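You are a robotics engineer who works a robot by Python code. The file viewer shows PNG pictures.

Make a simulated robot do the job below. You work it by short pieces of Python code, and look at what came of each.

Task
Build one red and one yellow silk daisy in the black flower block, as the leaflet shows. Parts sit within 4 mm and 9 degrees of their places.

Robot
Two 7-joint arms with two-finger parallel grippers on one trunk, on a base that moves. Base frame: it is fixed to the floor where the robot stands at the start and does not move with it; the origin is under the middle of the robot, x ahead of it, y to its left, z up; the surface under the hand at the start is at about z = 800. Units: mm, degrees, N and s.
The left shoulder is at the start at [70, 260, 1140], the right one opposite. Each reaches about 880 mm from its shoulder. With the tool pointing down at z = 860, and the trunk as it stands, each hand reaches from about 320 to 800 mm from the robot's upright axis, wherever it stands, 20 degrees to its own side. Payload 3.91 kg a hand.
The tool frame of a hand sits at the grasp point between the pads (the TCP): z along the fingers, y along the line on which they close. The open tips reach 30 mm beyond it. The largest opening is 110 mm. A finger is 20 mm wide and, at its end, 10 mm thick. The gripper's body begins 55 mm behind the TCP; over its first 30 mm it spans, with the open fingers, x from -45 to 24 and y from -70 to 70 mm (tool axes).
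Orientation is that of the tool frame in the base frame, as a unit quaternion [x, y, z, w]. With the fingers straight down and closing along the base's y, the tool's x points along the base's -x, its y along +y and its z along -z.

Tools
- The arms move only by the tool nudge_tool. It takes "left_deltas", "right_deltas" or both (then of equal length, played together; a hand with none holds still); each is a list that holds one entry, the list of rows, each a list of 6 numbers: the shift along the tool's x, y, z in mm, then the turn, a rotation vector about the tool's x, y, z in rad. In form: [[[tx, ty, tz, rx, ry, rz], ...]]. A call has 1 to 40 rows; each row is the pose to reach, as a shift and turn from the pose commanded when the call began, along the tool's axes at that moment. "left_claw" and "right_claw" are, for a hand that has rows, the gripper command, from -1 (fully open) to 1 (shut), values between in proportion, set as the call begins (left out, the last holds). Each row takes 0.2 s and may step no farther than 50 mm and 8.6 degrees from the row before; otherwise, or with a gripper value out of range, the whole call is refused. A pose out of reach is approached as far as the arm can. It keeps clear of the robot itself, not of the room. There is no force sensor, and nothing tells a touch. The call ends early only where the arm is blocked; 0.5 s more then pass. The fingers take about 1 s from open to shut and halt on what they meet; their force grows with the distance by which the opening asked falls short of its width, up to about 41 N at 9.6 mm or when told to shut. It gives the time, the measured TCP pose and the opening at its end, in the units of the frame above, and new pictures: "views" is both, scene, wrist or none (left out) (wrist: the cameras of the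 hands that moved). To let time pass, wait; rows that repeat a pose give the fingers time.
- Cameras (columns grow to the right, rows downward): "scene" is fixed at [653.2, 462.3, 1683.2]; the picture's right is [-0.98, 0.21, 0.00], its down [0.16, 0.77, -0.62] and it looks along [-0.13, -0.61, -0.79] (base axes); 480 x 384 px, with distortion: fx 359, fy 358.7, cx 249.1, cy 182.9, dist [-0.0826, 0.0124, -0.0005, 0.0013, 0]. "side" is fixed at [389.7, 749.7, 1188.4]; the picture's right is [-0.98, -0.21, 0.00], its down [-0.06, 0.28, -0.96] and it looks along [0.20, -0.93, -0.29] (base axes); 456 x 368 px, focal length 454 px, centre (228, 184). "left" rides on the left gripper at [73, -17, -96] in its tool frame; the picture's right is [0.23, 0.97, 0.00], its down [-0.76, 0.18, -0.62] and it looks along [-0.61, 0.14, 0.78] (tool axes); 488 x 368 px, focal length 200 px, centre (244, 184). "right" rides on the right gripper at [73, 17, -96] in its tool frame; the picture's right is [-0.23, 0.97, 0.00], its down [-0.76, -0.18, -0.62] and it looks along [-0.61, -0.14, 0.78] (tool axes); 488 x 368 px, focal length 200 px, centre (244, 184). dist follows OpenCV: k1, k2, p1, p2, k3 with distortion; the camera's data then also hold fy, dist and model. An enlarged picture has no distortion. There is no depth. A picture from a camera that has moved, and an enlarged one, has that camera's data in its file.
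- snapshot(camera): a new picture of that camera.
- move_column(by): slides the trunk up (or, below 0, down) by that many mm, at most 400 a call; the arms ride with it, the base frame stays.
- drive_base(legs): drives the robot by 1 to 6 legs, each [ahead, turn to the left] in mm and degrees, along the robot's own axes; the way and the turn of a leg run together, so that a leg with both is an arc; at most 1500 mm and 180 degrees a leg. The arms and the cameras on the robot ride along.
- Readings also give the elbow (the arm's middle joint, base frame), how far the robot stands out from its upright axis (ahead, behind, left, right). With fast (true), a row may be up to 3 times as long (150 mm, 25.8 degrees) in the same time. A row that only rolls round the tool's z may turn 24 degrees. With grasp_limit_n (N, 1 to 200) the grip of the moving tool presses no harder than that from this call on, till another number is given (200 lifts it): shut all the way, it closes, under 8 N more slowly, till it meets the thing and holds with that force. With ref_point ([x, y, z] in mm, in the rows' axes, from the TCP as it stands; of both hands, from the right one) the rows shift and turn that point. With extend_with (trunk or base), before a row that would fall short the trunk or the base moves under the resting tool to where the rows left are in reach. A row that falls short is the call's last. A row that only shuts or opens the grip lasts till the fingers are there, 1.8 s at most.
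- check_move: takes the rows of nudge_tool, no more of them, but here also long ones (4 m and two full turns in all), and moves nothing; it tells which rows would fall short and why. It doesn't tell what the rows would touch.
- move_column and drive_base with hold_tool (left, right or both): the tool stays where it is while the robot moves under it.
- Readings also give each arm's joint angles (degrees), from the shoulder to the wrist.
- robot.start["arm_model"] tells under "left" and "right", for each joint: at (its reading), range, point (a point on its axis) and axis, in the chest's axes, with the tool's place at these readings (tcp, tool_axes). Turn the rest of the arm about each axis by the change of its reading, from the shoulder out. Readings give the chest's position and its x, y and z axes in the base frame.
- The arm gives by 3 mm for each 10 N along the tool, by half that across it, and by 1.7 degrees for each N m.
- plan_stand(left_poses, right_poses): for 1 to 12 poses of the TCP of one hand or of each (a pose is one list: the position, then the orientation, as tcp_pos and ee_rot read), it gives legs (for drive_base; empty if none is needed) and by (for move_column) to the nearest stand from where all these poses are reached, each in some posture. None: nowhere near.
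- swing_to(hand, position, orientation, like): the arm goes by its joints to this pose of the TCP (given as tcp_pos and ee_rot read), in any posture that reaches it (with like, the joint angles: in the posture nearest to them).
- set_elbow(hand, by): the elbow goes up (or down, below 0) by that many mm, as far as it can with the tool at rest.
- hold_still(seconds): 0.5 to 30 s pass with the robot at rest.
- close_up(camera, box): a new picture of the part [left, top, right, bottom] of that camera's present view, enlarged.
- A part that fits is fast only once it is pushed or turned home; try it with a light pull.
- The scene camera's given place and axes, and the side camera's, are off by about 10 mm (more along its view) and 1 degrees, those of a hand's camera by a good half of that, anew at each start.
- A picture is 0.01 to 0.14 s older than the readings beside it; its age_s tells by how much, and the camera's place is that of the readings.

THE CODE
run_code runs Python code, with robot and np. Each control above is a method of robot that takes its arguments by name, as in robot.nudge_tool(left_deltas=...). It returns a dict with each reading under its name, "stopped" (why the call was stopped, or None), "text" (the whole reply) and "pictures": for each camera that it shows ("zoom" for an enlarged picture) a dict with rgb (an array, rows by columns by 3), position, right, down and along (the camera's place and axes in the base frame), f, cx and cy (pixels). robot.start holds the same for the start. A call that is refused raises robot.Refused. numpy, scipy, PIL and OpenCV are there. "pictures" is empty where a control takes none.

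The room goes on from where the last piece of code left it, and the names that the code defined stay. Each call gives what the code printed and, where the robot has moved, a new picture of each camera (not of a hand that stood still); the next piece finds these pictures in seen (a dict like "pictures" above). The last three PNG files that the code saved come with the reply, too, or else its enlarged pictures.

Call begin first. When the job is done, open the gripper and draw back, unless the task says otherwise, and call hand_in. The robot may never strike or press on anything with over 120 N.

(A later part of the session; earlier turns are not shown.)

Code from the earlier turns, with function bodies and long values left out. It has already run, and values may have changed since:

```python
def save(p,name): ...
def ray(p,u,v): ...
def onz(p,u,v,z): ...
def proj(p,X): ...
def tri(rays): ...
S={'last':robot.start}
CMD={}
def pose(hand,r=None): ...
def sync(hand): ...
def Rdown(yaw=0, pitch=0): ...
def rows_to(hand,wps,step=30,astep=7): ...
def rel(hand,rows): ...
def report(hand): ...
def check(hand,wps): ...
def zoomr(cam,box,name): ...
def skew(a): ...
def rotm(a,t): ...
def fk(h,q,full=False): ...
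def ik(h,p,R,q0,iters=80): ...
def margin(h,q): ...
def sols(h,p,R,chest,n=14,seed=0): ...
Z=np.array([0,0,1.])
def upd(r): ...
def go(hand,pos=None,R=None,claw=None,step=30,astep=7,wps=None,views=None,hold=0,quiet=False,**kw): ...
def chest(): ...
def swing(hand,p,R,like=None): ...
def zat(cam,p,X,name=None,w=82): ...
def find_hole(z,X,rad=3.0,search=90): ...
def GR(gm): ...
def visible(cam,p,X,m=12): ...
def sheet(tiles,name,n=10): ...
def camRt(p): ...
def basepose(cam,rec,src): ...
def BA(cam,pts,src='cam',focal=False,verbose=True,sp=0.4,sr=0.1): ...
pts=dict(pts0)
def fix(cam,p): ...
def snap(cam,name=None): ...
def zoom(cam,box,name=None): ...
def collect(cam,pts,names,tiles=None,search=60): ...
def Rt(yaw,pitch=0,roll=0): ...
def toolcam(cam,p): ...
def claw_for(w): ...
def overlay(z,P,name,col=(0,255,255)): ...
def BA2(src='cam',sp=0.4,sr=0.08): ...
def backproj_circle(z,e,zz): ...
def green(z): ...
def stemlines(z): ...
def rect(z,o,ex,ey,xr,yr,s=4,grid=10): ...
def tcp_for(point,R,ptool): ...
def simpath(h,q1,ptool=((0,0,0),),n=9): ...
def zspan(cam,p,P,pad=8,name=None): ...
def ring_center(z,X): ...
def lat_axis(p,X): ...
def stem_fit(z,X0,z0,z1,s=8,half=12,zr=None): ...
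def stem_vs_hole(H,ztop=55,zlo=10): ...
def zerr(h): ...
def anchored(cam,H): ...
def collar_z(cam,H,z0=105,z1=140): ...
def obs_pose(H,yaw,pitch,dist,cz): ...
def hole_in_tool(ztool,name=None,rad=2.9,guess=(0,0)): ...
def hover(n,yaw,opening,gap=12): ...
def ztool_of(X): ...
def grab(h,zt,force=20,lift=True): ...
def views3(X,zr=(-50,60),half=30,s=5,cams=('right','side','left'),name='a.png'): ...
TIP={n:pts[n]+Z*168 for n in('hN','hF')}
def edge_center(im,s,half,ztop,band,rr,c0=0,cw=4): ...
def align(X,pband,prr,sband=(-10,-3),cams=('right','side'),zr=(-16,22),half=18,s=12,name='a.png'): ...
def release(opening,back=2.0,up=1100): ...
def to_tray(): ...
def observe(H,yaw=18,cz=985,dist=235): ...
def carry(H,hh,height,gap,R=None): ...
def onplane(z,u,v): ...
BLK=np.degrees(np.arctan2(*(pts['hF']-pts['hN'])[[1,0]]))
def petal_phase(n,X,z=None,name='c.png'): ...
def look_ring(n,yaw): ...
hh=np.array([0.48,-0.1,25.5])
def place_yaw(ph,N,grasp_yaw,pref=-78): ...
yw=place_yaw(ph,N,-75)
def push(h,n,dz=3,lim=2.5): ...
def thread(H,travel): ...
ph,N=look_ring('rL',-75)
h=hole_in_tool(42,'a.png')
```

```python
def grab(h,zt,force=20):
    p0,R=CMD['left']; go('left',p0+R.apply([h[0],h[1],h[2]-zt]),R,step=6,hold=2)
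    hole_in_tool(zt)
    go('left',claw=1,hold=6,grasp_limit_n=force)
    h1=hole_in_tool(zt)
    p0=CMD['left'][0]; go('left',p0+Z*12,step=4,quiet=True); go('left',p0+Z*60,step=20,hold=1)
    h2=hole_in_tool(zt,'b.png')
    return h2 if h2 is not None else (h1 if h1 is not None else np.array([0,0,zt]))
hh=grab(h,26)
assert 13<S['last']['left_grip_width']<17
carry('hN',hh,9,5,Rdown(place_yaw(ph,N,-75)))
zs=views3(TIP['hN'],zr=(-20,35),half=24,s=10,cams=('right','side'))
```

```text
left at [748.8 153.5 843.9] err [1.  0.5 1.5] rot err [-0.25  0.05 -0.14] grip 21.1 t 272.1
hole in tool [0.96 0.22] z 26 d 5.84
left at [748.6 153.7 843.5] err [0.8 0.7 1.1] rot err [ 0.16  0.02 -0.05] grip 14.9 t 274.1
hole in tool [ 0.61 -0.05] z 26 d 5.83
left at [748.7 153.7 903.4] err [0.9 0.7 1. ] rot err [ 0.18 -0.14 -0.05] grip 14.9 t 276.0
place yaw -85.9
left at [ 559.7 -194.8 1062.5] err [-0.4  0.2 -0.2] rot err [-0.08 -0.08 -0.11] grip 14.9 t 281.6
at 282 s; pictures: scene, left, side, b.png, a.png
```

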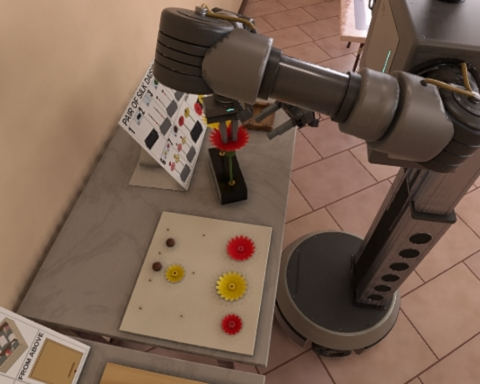

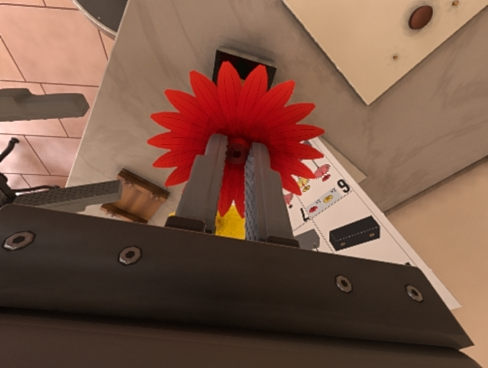

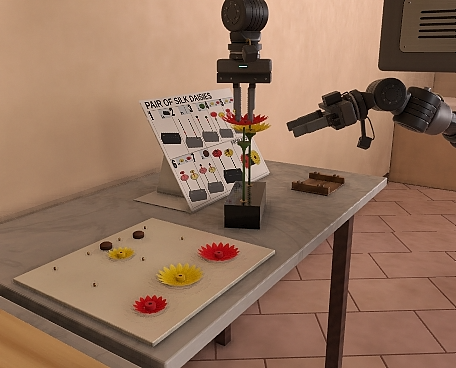

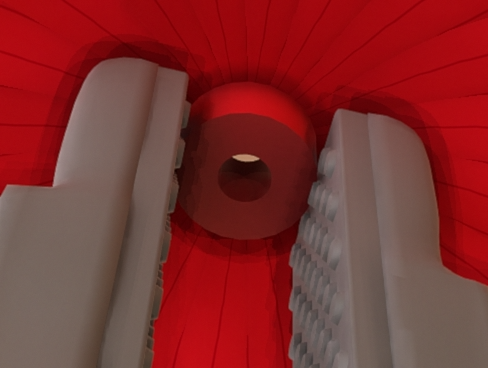

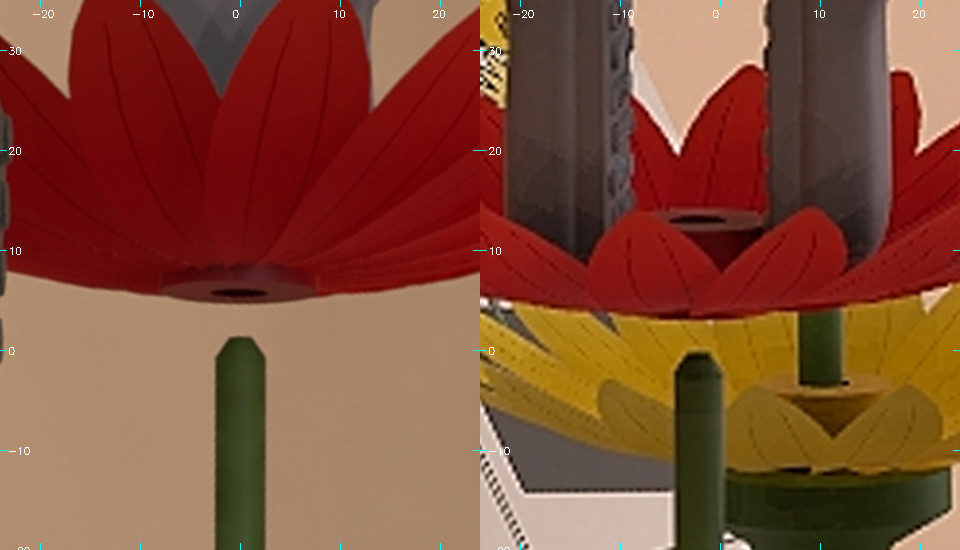

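```python
zs=thread('hN',38)
```

```text
[(1059.2, -0.5), (1056.5, -0.2), (1053.8, 0.1), (1051.5, 0.8)]
[(1046.0, -0.7), (1042.4, -0.3), (1038.4, -0.3), (1034.8, 0.1), (1031.0, 0.3)]
[(1029.7, 0.2), (1028.2, -0.1), (1027.0, -0.1), (1025.4, -0.5), (1024.4, -0.3), (1024.3, 0.8), (1024.2, 1.9), (1024.8, 3.7)]
left at [ 559.9 -196.  1024.8] err [-0.2 -1.   3.7] rot err [-0.16 -0.17 -0.11] grip 14.9 t 291.3
at 291 s; pictures: scene, left, side, a.png
```

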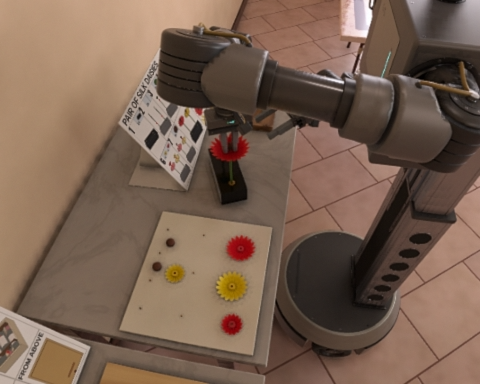

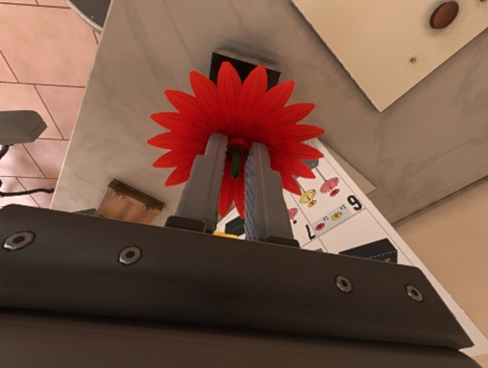

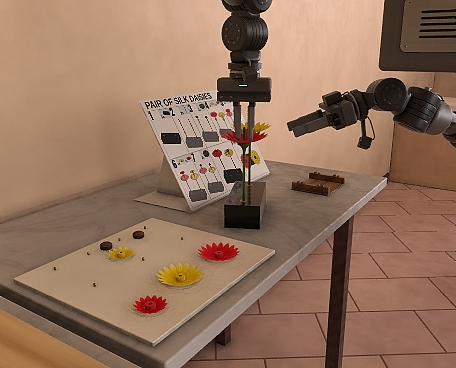

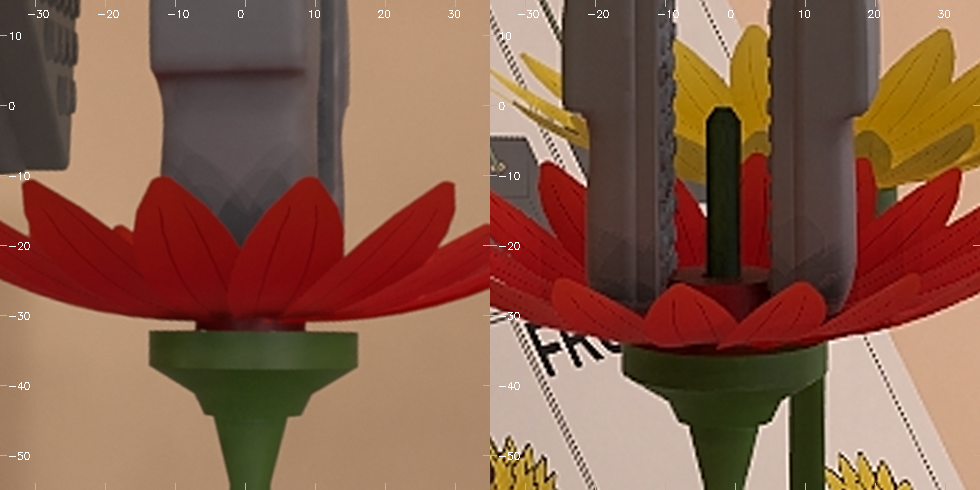

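```python
release(20.5,3.8)
to_tray()
observe('hN',yaw=18,cz=1006,dist=240)
ph,N=look_ring('rM',-75)
hover('rM',-75,20.5,gap=12)
h=hole_in_tool(42,'a.png'); print(ztool_of(pts['rM']))
```

```text
left at [ 559.8 -195.1 1026. ] err [-0.3 -0.1  1.1] rot err [-0.08 -0.08 -0.11] grip 20.9 t 293.5
left at [ 558.6 -195.1 1100.5] err [-1.5 -0.1  0.5] rot err [-0.08 -0.08  0.05] grip 20.9 t 295.4
right at [ 439.  -253.3 1039.7] err [-0.3  0.   2.4] rot err [-0.09  0.19 -0.06] grip 64.4 t 299.1
rM count 17 phase 0.7
left at [571.7   4.2 856.1] err [-0.2  0.1 -2.3] rot err [-0.16 -0.02  0.11] grip 19.9 t 306.4
hole in tool [-0.48 -0.16] z 42 d 5.91
39.67699355817387
at 306 s; pictures: scene, right, left, side, c.png, a.png
```

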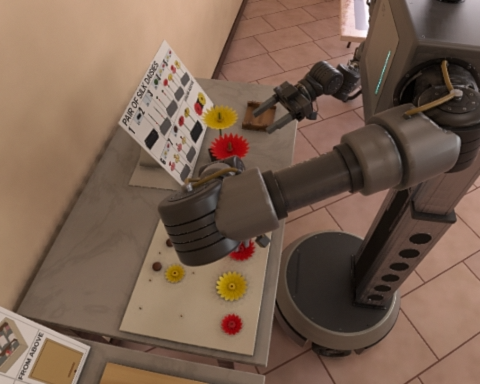

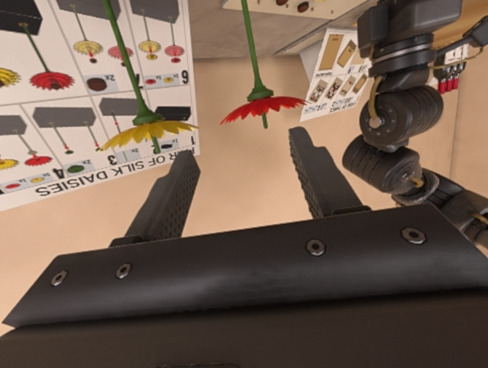

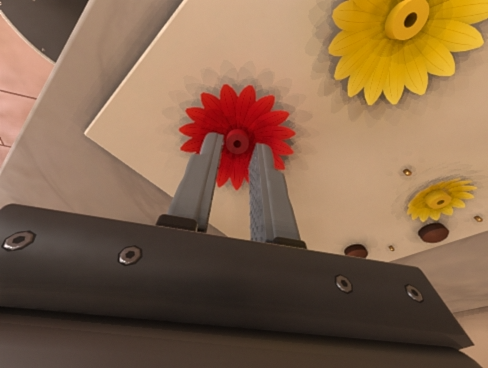

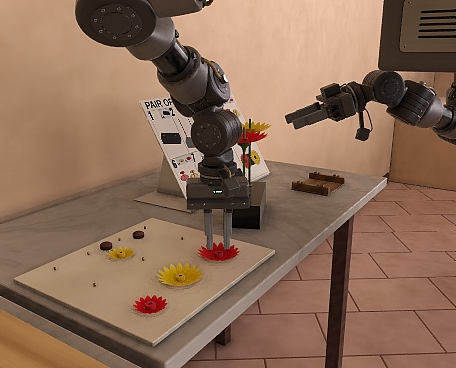

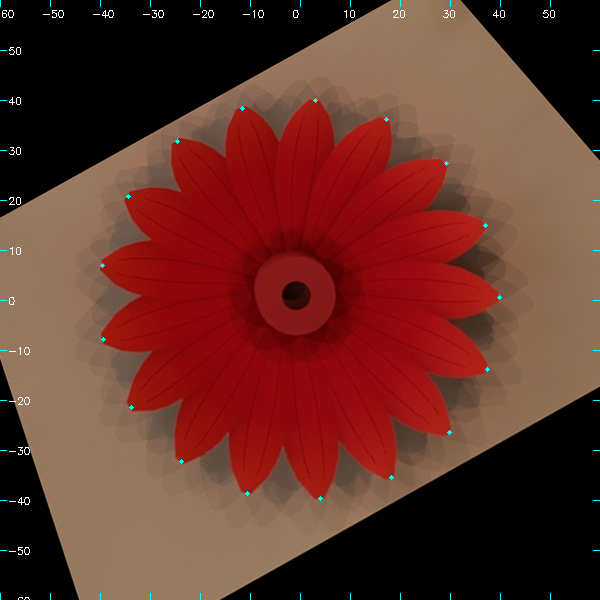

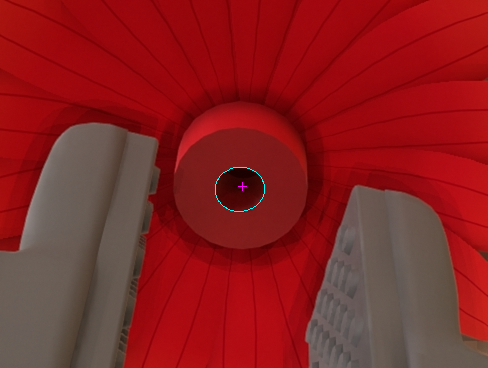

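```python
hh=grab(h,26.2)
assert 13<S['last']['left_grip_width']<17
carry('hN',hh,9,5,Rdown(place_yaw(ph,N,-75)))
zs=views3(TIP['hN'],zr=(-20,35),half=24,s=10,cams=('right','side'))
```

```text
left at [572.4   4.5 843.3] err [0.6 0.9 0.7] rot err [-0.16 -0.02  0.11] grip 19.9 t 307.5
hole in tool [ 0.06 -0.5 ] z 26.2 d 5.87
left at [572.5   4.5 843.4] err [0.7 0.9 0.8] rot err [-0.16 -0.02  0.11] grip 14.5 t 309.5
hole in tool [ 0.25 -0.06] z 26.2 d 5.85
left at [570.1   4.2 903.3] err [-1.7  0.6  0.7] rot err [-0.16 -0.02  0.11] grip 14.5 t 311.5
place yaw -77.4
left at [ 559.7 -193.9 1064.1] err [-0.4  0.7  1.2] rot err [-0.18  0.14 -0.14] grip 14.5 t 316.8
at 317 s; pictures: scene, left, side, b.png, a.png
```

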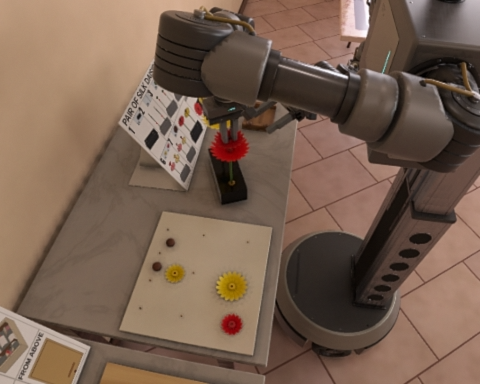

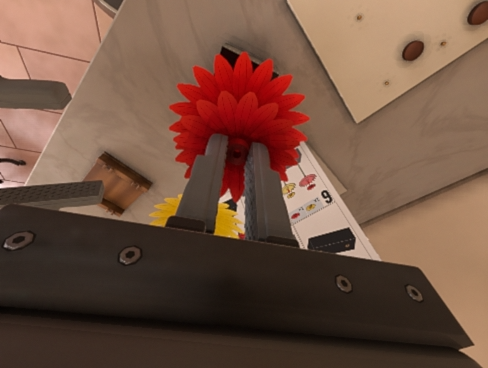

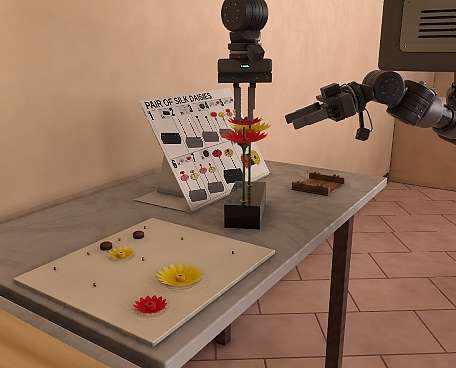

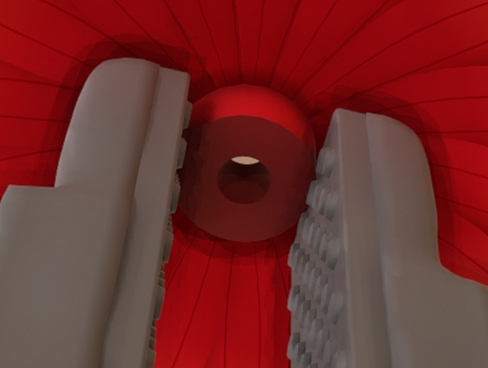

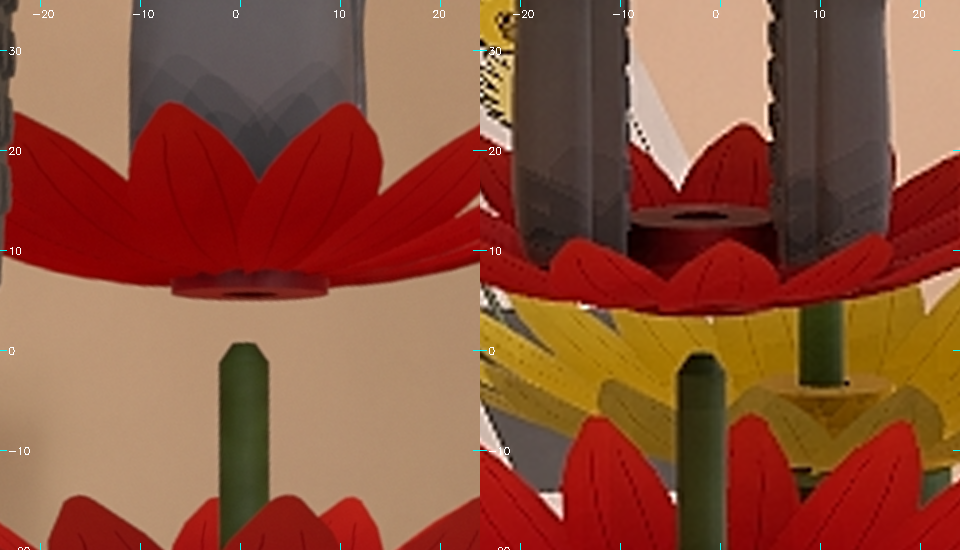

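```python
def corr(dr,ds):
    off=np.linalg.solve([[0.32,-0.95],[-0.98,-0.18]],[dr,ds]); go('left',CMD['left'][0]-np.r_[off,0],hold=1,quiet=True)
corr(0.55,0)
zs=thread('hN',29)
```

```text
[(1060.3, 0.4), (1056.6, -0.3), (1054.1, 0.2), (1050.5, -0.4)]
[(1045.9, -1.0), (1042.2, -0.7), (1038.3, -0.6)]
[(1037.7, -0.0), (1036.6, 0.1), (1035.3, -0.0), (1034.2, 0.1), (1034.3, 1.4), (1034.1, 2.4)]
left at [ 560.5 -195.2 1034.1] err [ 0.5 -1.1  2.4] rot err [-0.18  0.14 -0.14] grip 14.5 t 324.6
at 325 s; pictures: scene, left, side, a.png
```

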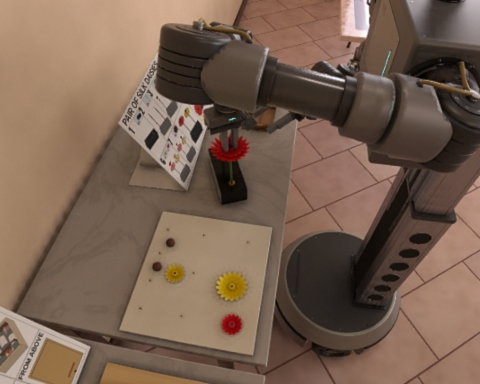

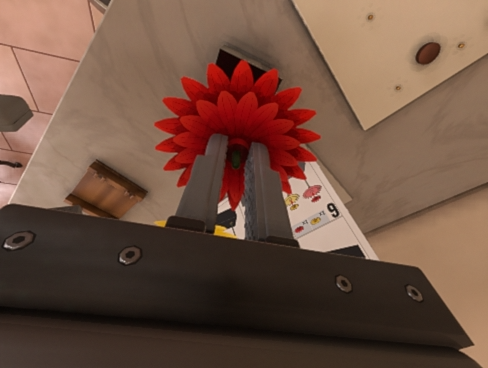

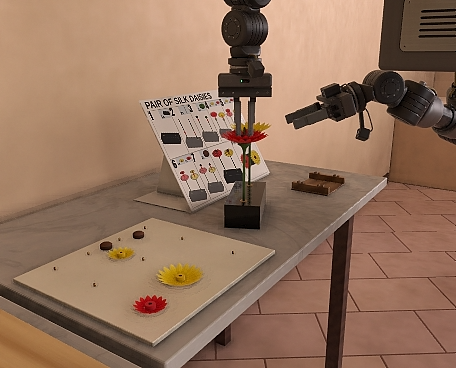

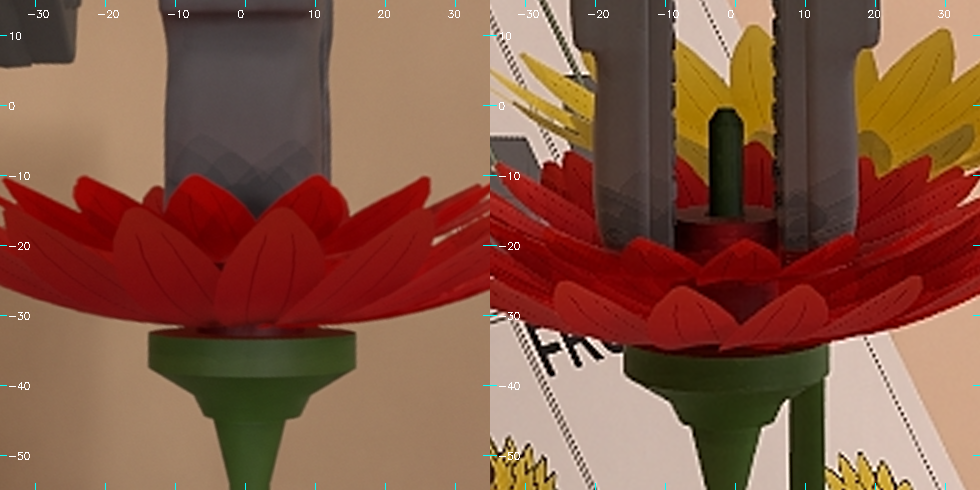

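```python
release(20.5,2.6)
to_tray()
observe('hF',yaw=20,cz=1006,dist=240)
ph,N=look_ring('yM',-75)
hover('yM',-75,20.5,gap=12)
h=hole_in_tool(42,'a.png'); print(ztool_of(pts['yM']))
```

```text
left at [ 560.7 -194.6 1034.4] err [ 0.7 -0.5  0.1] rot err [-0.09  0.07 -0.14] grip 20.5 t 326.5
left at [ 559.3 -192.6 1100.9] err [-0.7  1.5  0.9] rot err [-0.11  0.23 -0.14] grip 20.5 t 328.3
right at [ 449.7 -380.3 1037.4] err [0.4 0.4 0.1] rot err [ 0.02  0.01 -0.16] grip 64.4 t 332.5
yM count 17 phase 15.2
left at [615.9 105.2 860. ] err [ 1.3 -0.1  1.5] rot err [-0.09  0.07 -0.14] grip 20.7 t 341.2
hole in tool [ 0.49 -0.99] z 42 d 5.85
43.54448236036798
at 341 s; pictures: scene, right, left, side, c.png, a.png
```

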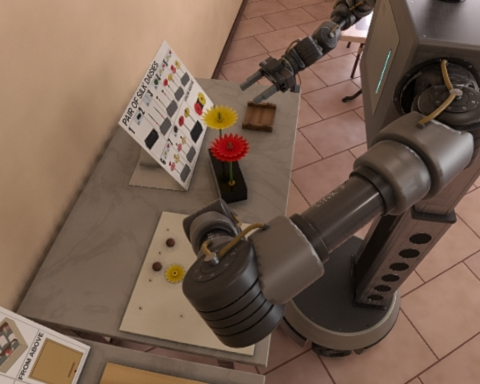

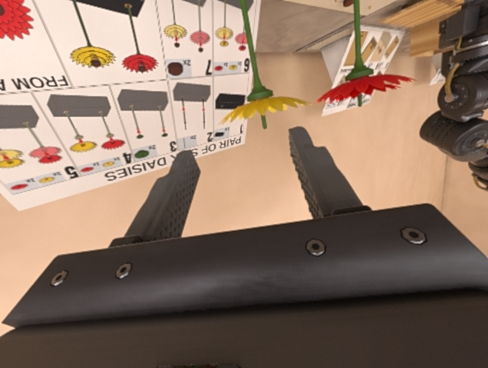

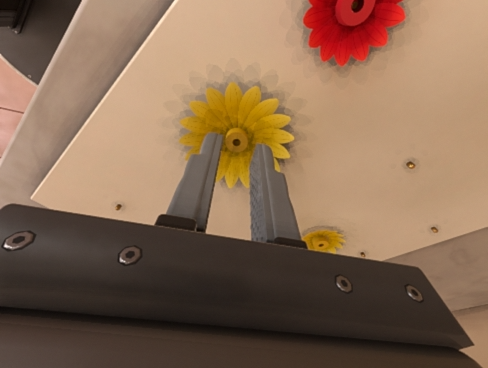

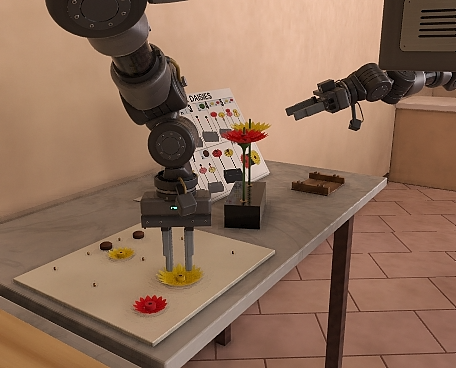

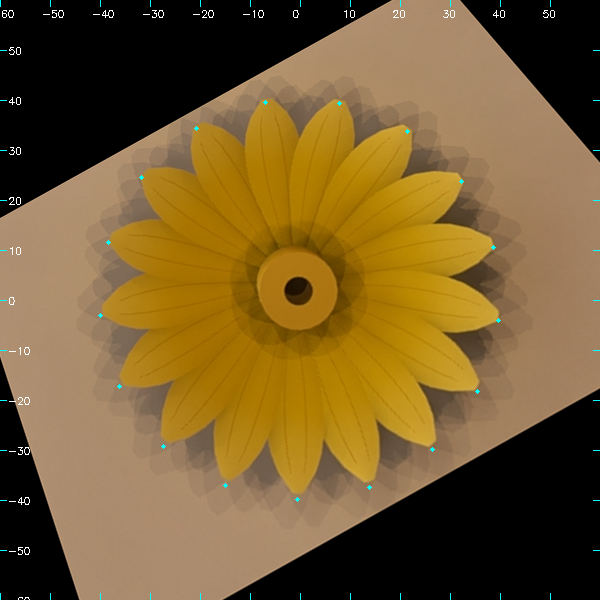

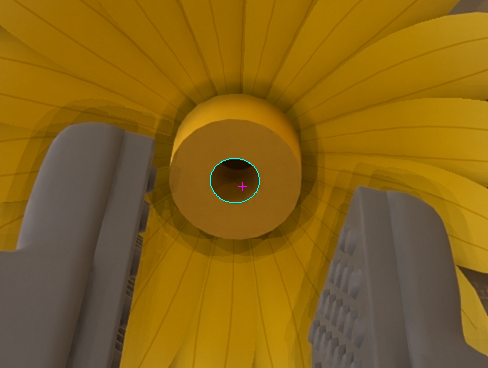

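```python
hh=grab(h,26.0)
assert 13<S['last']['left_grip_width']<17
carry('hF',hh,9,5,Rdown(place_yaw(ph,N,-75)))
zs=views3(TIP['hF'],zr=(-20,35),half=24,s=10,cams=('right','side'))
```

```text
left at [613.3 106.  843. ] err [-0.2  0.4  0.5] rot err [ 0.07  0.09 -0.14] grip 20.7 t 342.3
hole in tool [-0.28  0.25] z 26.0 d 5.85
left at [613.4 105.9 843. ] err [-0.1  0.3  0.5] rot err [ 0.07  0.09 -0.14] grip 15.1 t 344.3
hole in tool [-0.23 -0.09] z 26.0 d 5.81
left at [612.1 105.8 903.8] err [-1.4  0.2  1.3] rot err [ 0.07  0.09 -0.14] grip 15.1 t 346.3
place yaw -70.6
left at [ 568.5 -317.2 1061.5] err [ 0.6  0.2 -1.3] rot err [-0.13 -0.19 -0.31] grip 15.1 t 352.3
at 352 s; pictures: scene, left, side, b.png, a.png
```

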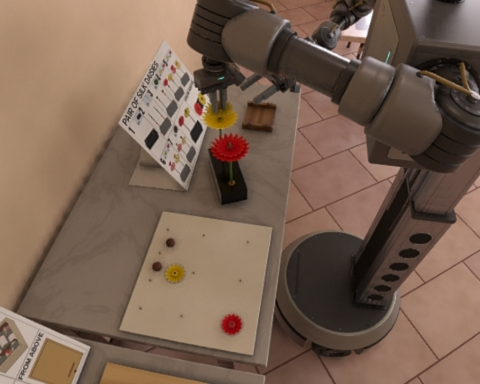

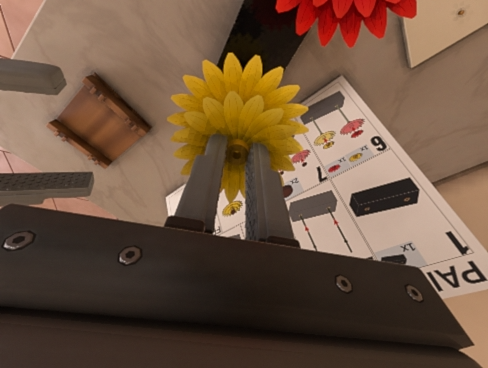

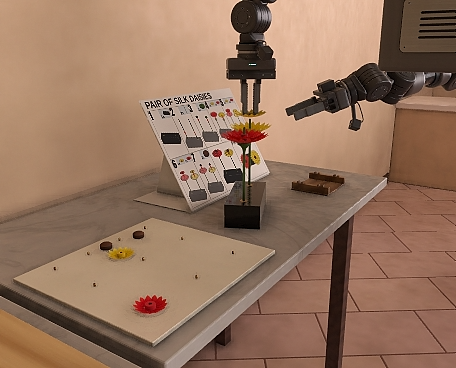

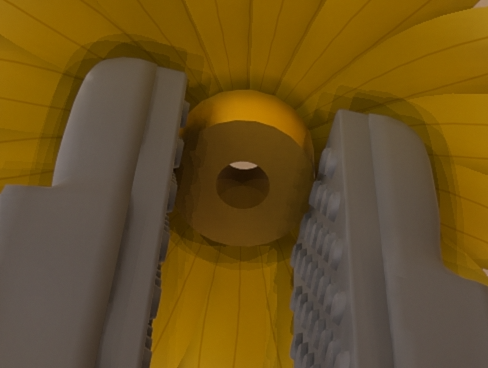

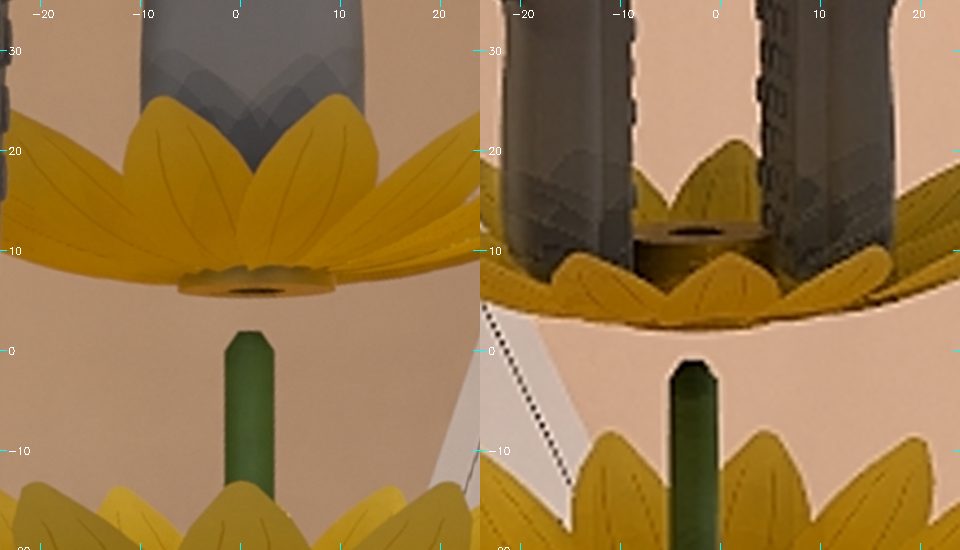

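```python
corr(0.7,0.25)
zs=thread('hF',28.5)
```

```text
[(1059.9, 0.1), (1057.3, 0.5), (1053.0, -0.8), (1051.9, 1.1)]
[(1046.3, -0.5), (1043.5, 0.7), (1038.1, -0.7)]
[(1037.5, -0.1), (1036.7, 0.3), (1035.9, 0.7), (1033.6, -0.4), (1033.5, 0.7), (1033.4, 1.8), (1033.3, 2.9)]
left at [ 567.7 -317.2 1033.3] err [-0.3 -0.6  2.9] rot err [-0.13 -0.19 -0.31] grip 15.1 t 360.4
at 360 s; pictures: scene, left, side, a.png
```

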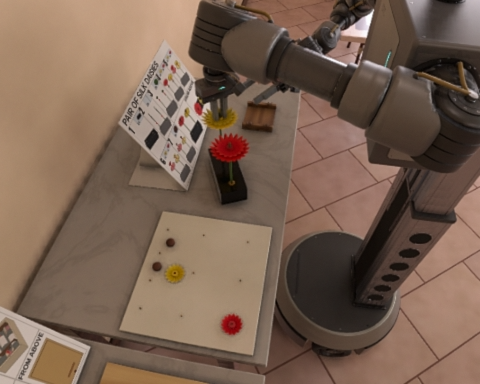

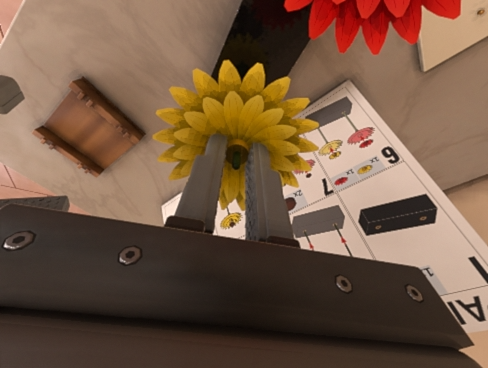

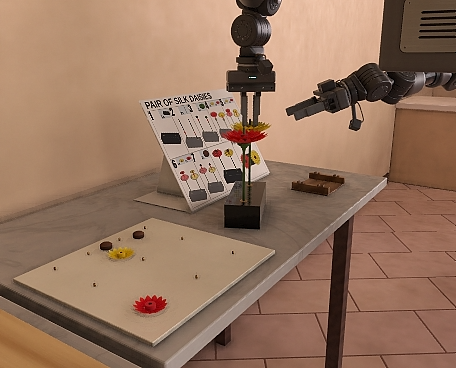

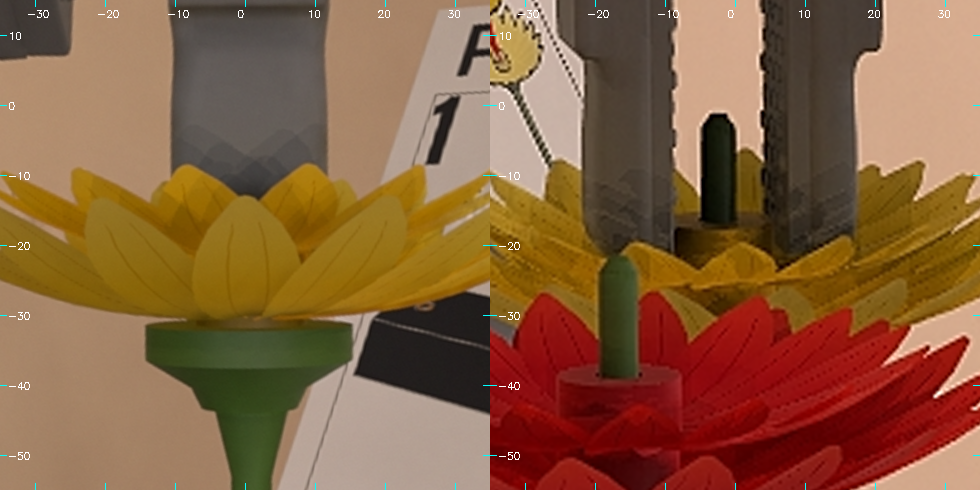

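```python
release(20.5,3.1)
to_tray()
ph,N=look_ring('yS',-75)
hover('yS',-75,20.0,gap=12)
h=hole_in_tool(42,'a.png'); print(ztool_of(pts['yS']))
zoom('side',[85,215,161,276],'b.png')
```

```text
left at [ 567.8 -317.7 1033.1] err [-0.2 -1.1 -0.4] rot err [-0.04 -0.25  0.17] grip 20.1 t 362.5
left at [ 567.6 -316.7 1099.5] err [-0.4 -0.1 -0.5] rot err [ 0.03 -0.16  0.17] grip 20.0 t 364.3
yS count 14 phase 15.1
left at [753.1  40.2 859.9] err [ 0.1 -1.1  1.4] rot err [ 0.16  0.02 -0.05] grip 19.9 t 374.9
hole in tool [0.82 0.02] z 42 d 5.94
43.40485743485534
at 375 s; pictures: scene, left, side, c.png, a.png, b.png
```

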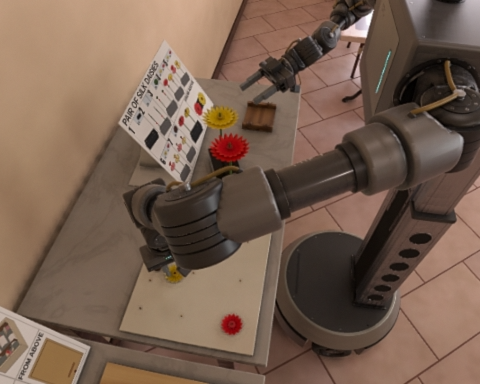

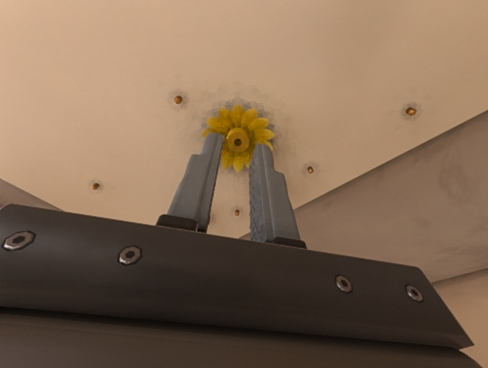

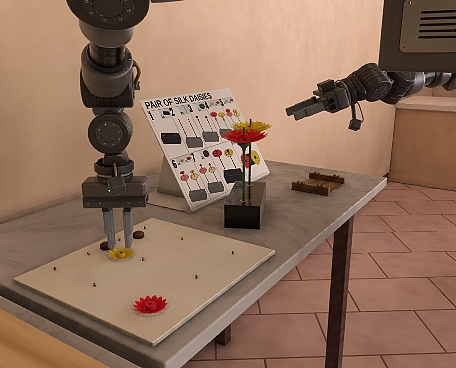

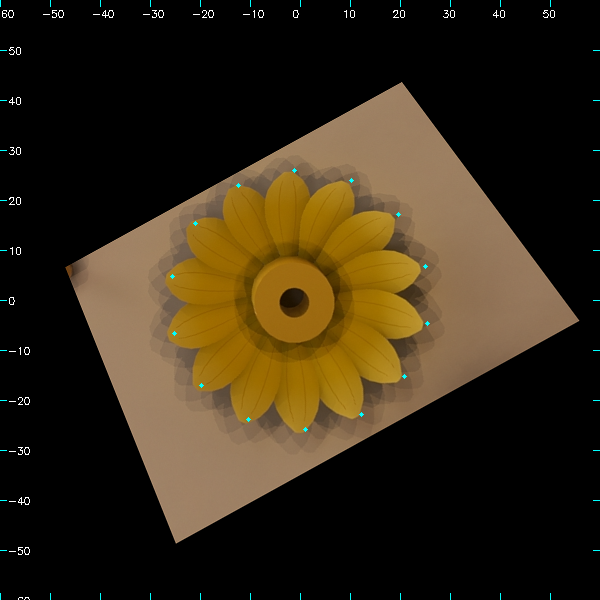

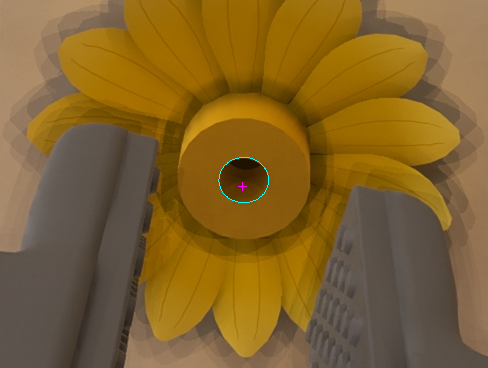

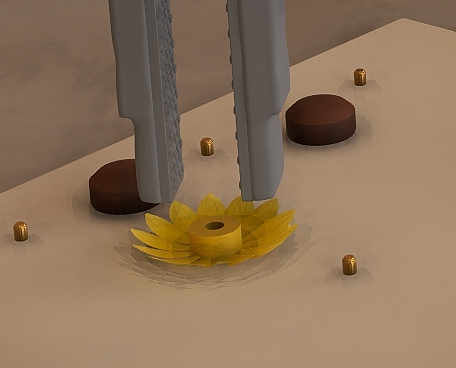

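```python
hh=grab(h*[0.6,1,1],26.5)
assert 13<S['last']['left_grip_width']<17
carry('hF',hh,9,5,Rdown(place_yaw(ph,N,-75)))
zs=views3(TIP['hF'],zr=(-20,35),half=24,s=10,cams=('right','side'))
```

```text
left at [754.   42.3 844.8] err [1.1 0.6 1.8] rot err [ 0.34 -0.12 -0.14] grip 19.9 t 375.9
hole in tool [ 1.17 -0.56] z 26.5 d 5.79
left at [753.6  42.  843.9] err [0.7 0.3 0.9] rot err [-0.02  0.16 -0.05] grip 14.2 t 377.9
left at [753.5  41.7 901.9] err [ 0.6 -0.  -1.1] rot err [-0.11  0.23 -0.05] grip 14.2 t 379.9
place yaw -73.6
left at [ 565.8 -318.2 1063. ] err [-2.1 -0.6 -0.3] rot err [-0.07 -0.09  0.21] grip 14.2 t 385.7
at 386 s; pictures: scene, left, side, b.png, a.png
```

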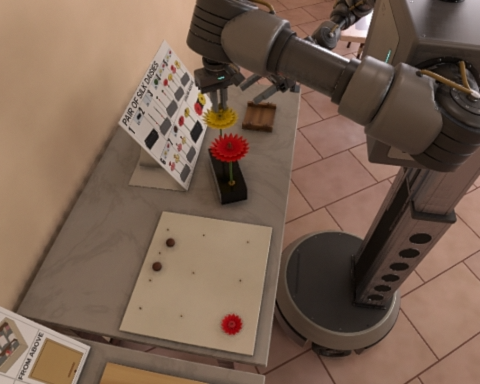

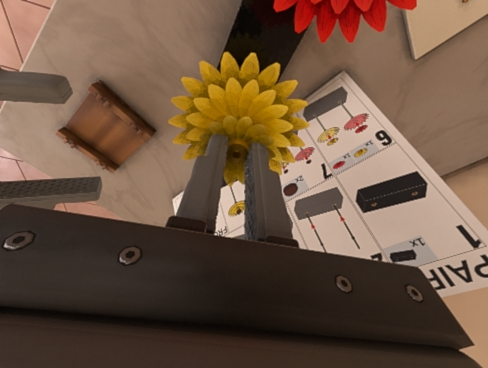

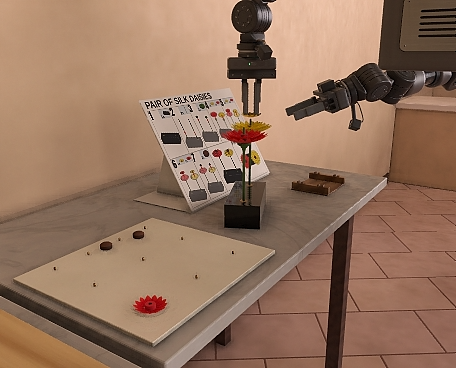

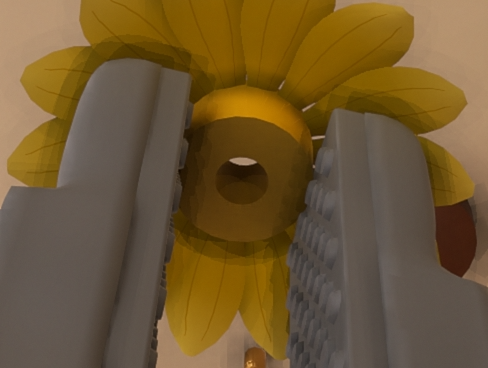

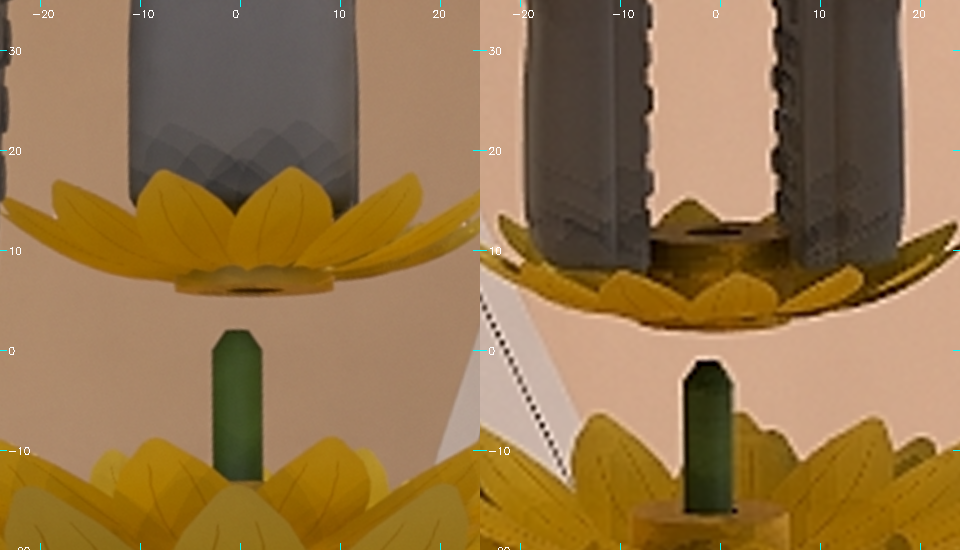

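```python
corr(1.75,0.6); go('left',CMD['left'][0]-Z*1,hold=2)
zs=views3(TIP['hF'],zr=(-15,20),half=16,s=14,cams=('right','side'))
```

```text
left at [ 566.7 -315.6 1062.6] err [-1.4  0.1  0.3] rot err [-0.09  0.07  0.21] grip 14.2 t 387.0
at 387 s; pictures: scene, side, a.png
```

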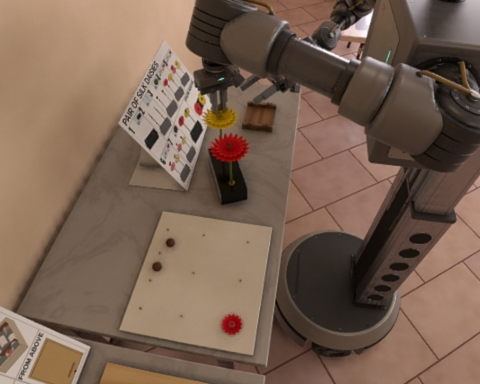

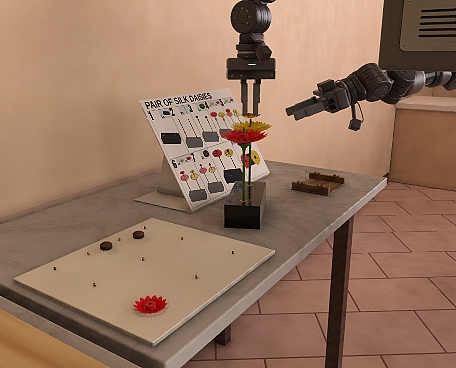

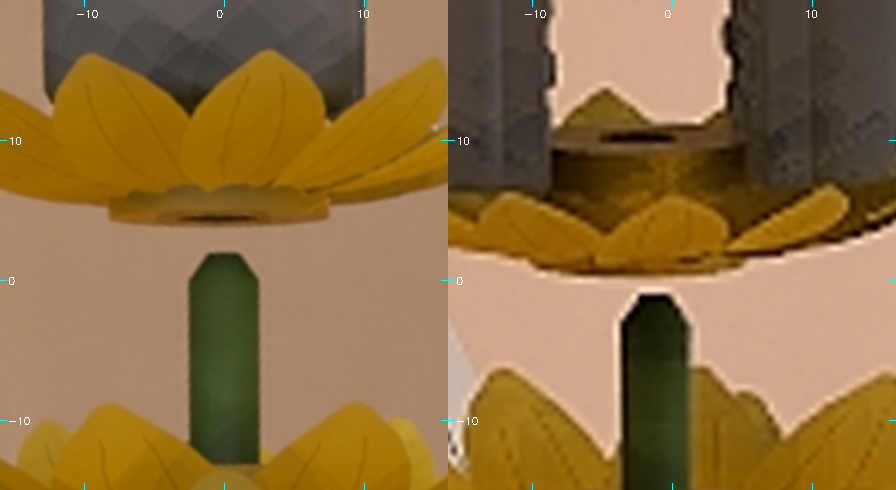

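```python
corr(-0.35,-1.0); go('left',hold=2)
zs=views3(TIP['hF'],zr=(-15,20),half=16,s=14,cams=('right','side'))
```

```text
left at [ 566.7 -317.3 1062.4] err [-0.5 -0.9  0.1] rot err [-0.07 -0.09  0.21] grip 14.2 t 388.2
at 388 s; pictures: scene, side, a.png
```

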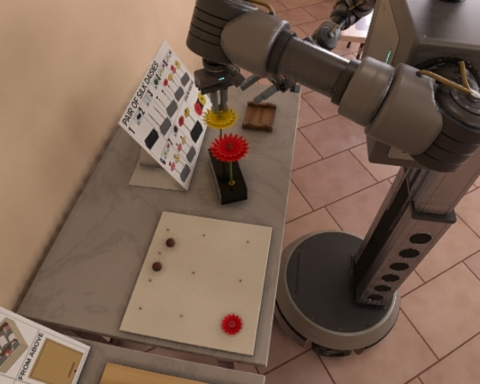

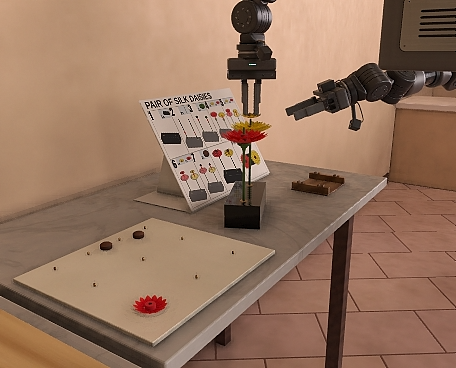

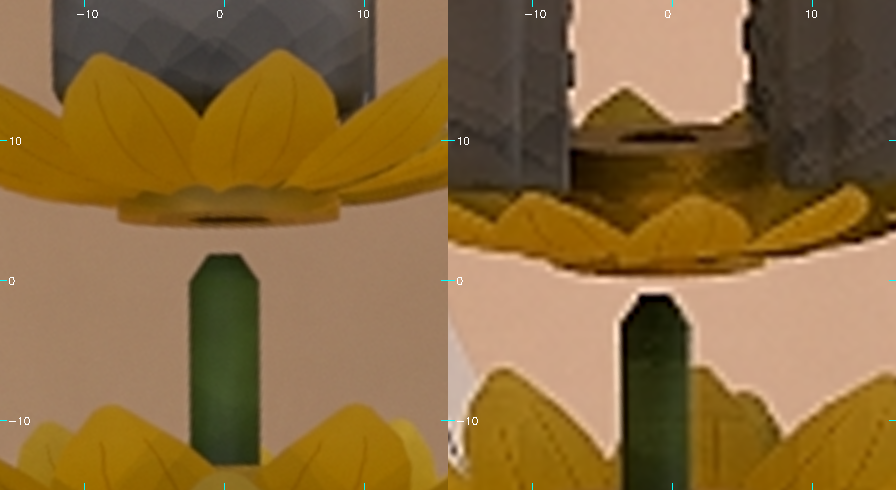

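```python
zs=thread('hF',17.5)
```

```text
[(1058.1, -1.2), (1055.5, -0.8), (1053.2, -0.1), (1049.6, -0.7)]
[(1048.6, -0.5), (1047.3, -0.6), (1046.0, -0.7), (1045.4, -0.1), (1044.0, -0.3), (1043.9, 0.8), (1043.8, 1.9), (1043.7, 3.0)]
left at [ 565.6 -315.9 1043.7] err [-1.6  0.5  3. ] rot err [-0.16 -0.02  0.21] grip 14.4 t 395.3
at 395 s; pictures: scene, left, side, a.png
```

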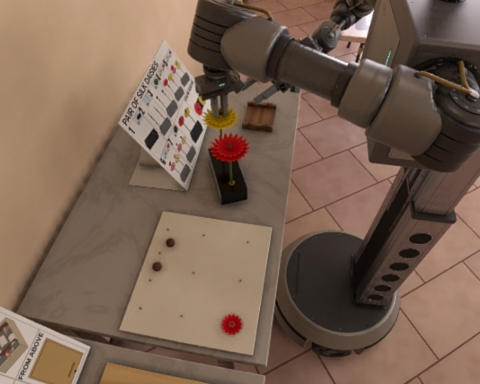

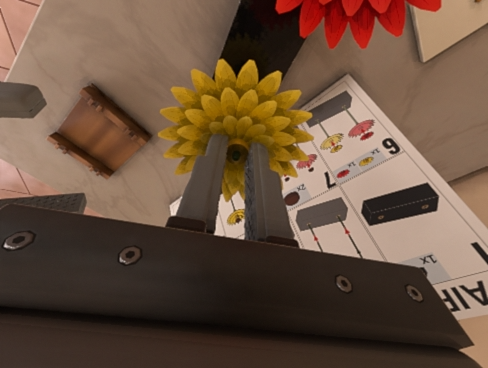

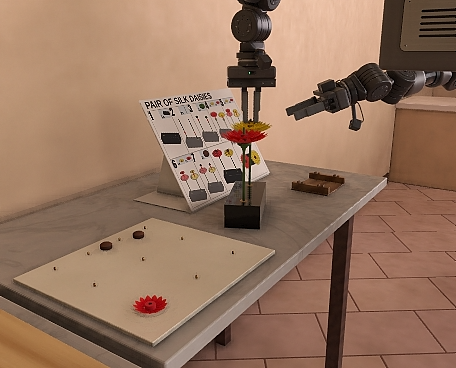

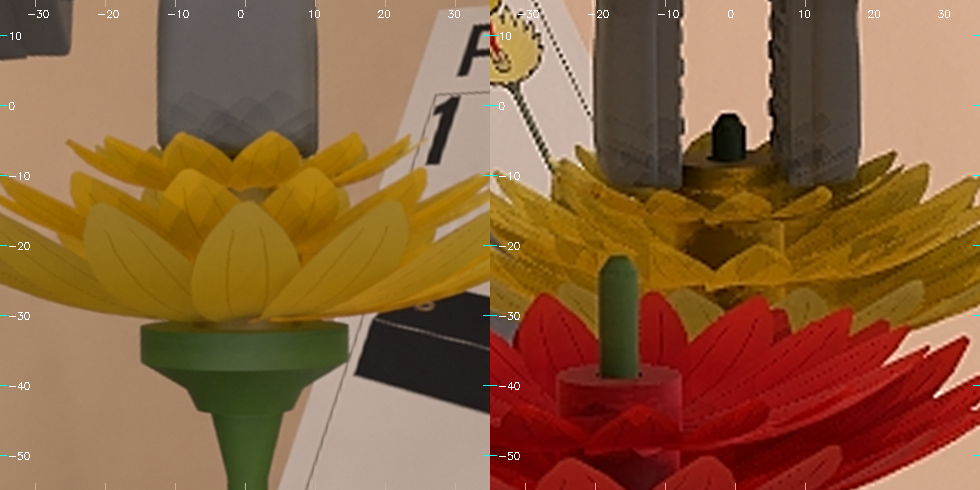

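```python
release(20,3.2)
zs=views3(TIP['hF'],zr=(-55,15),half=35,s=7,cams=('right','side'),name='b.png')
to_tray()
observe('hN',yaw=18,cz=1006,dist=240)
ph,N=look_ring('rS',-75)
hover('rS',-75,20.0,gap=12)
h=hole_in_tool(42,'a.png'); print(ztool_of(pts['rS']))
```

```text
left at [ 566.8 -316.7 1045.5] err [-0.4 -0.3  1.6] rot err [-0.25  0.05  0.14] grip 19.5 t 397.5
left at [ 568.5 -315.9 1100.1] err [1.3 0.5 0.1] rot err [-0.25  0.05  0.21] grip 19.5 t 399.4
right at [ 439.  -253.1 1037. ] err [-0.3  0.2 -0.3] rot err [ 0.06  0.28 -0.1 ] grip 64.4 t 404.3
rS count 14 phase 17.1
left at [630.7 199.4 858.3] err [-1.1  0.6 -0.2] rot err [ 0.02 -0.16 -0.14] grip 19.7 t 412.0
hole in tool [-0.32 -0.08] z 42 d 5.92
41.81821487207249
at 412 s; pictures: scene, right, left, side, b.png, c.png, a.png
```

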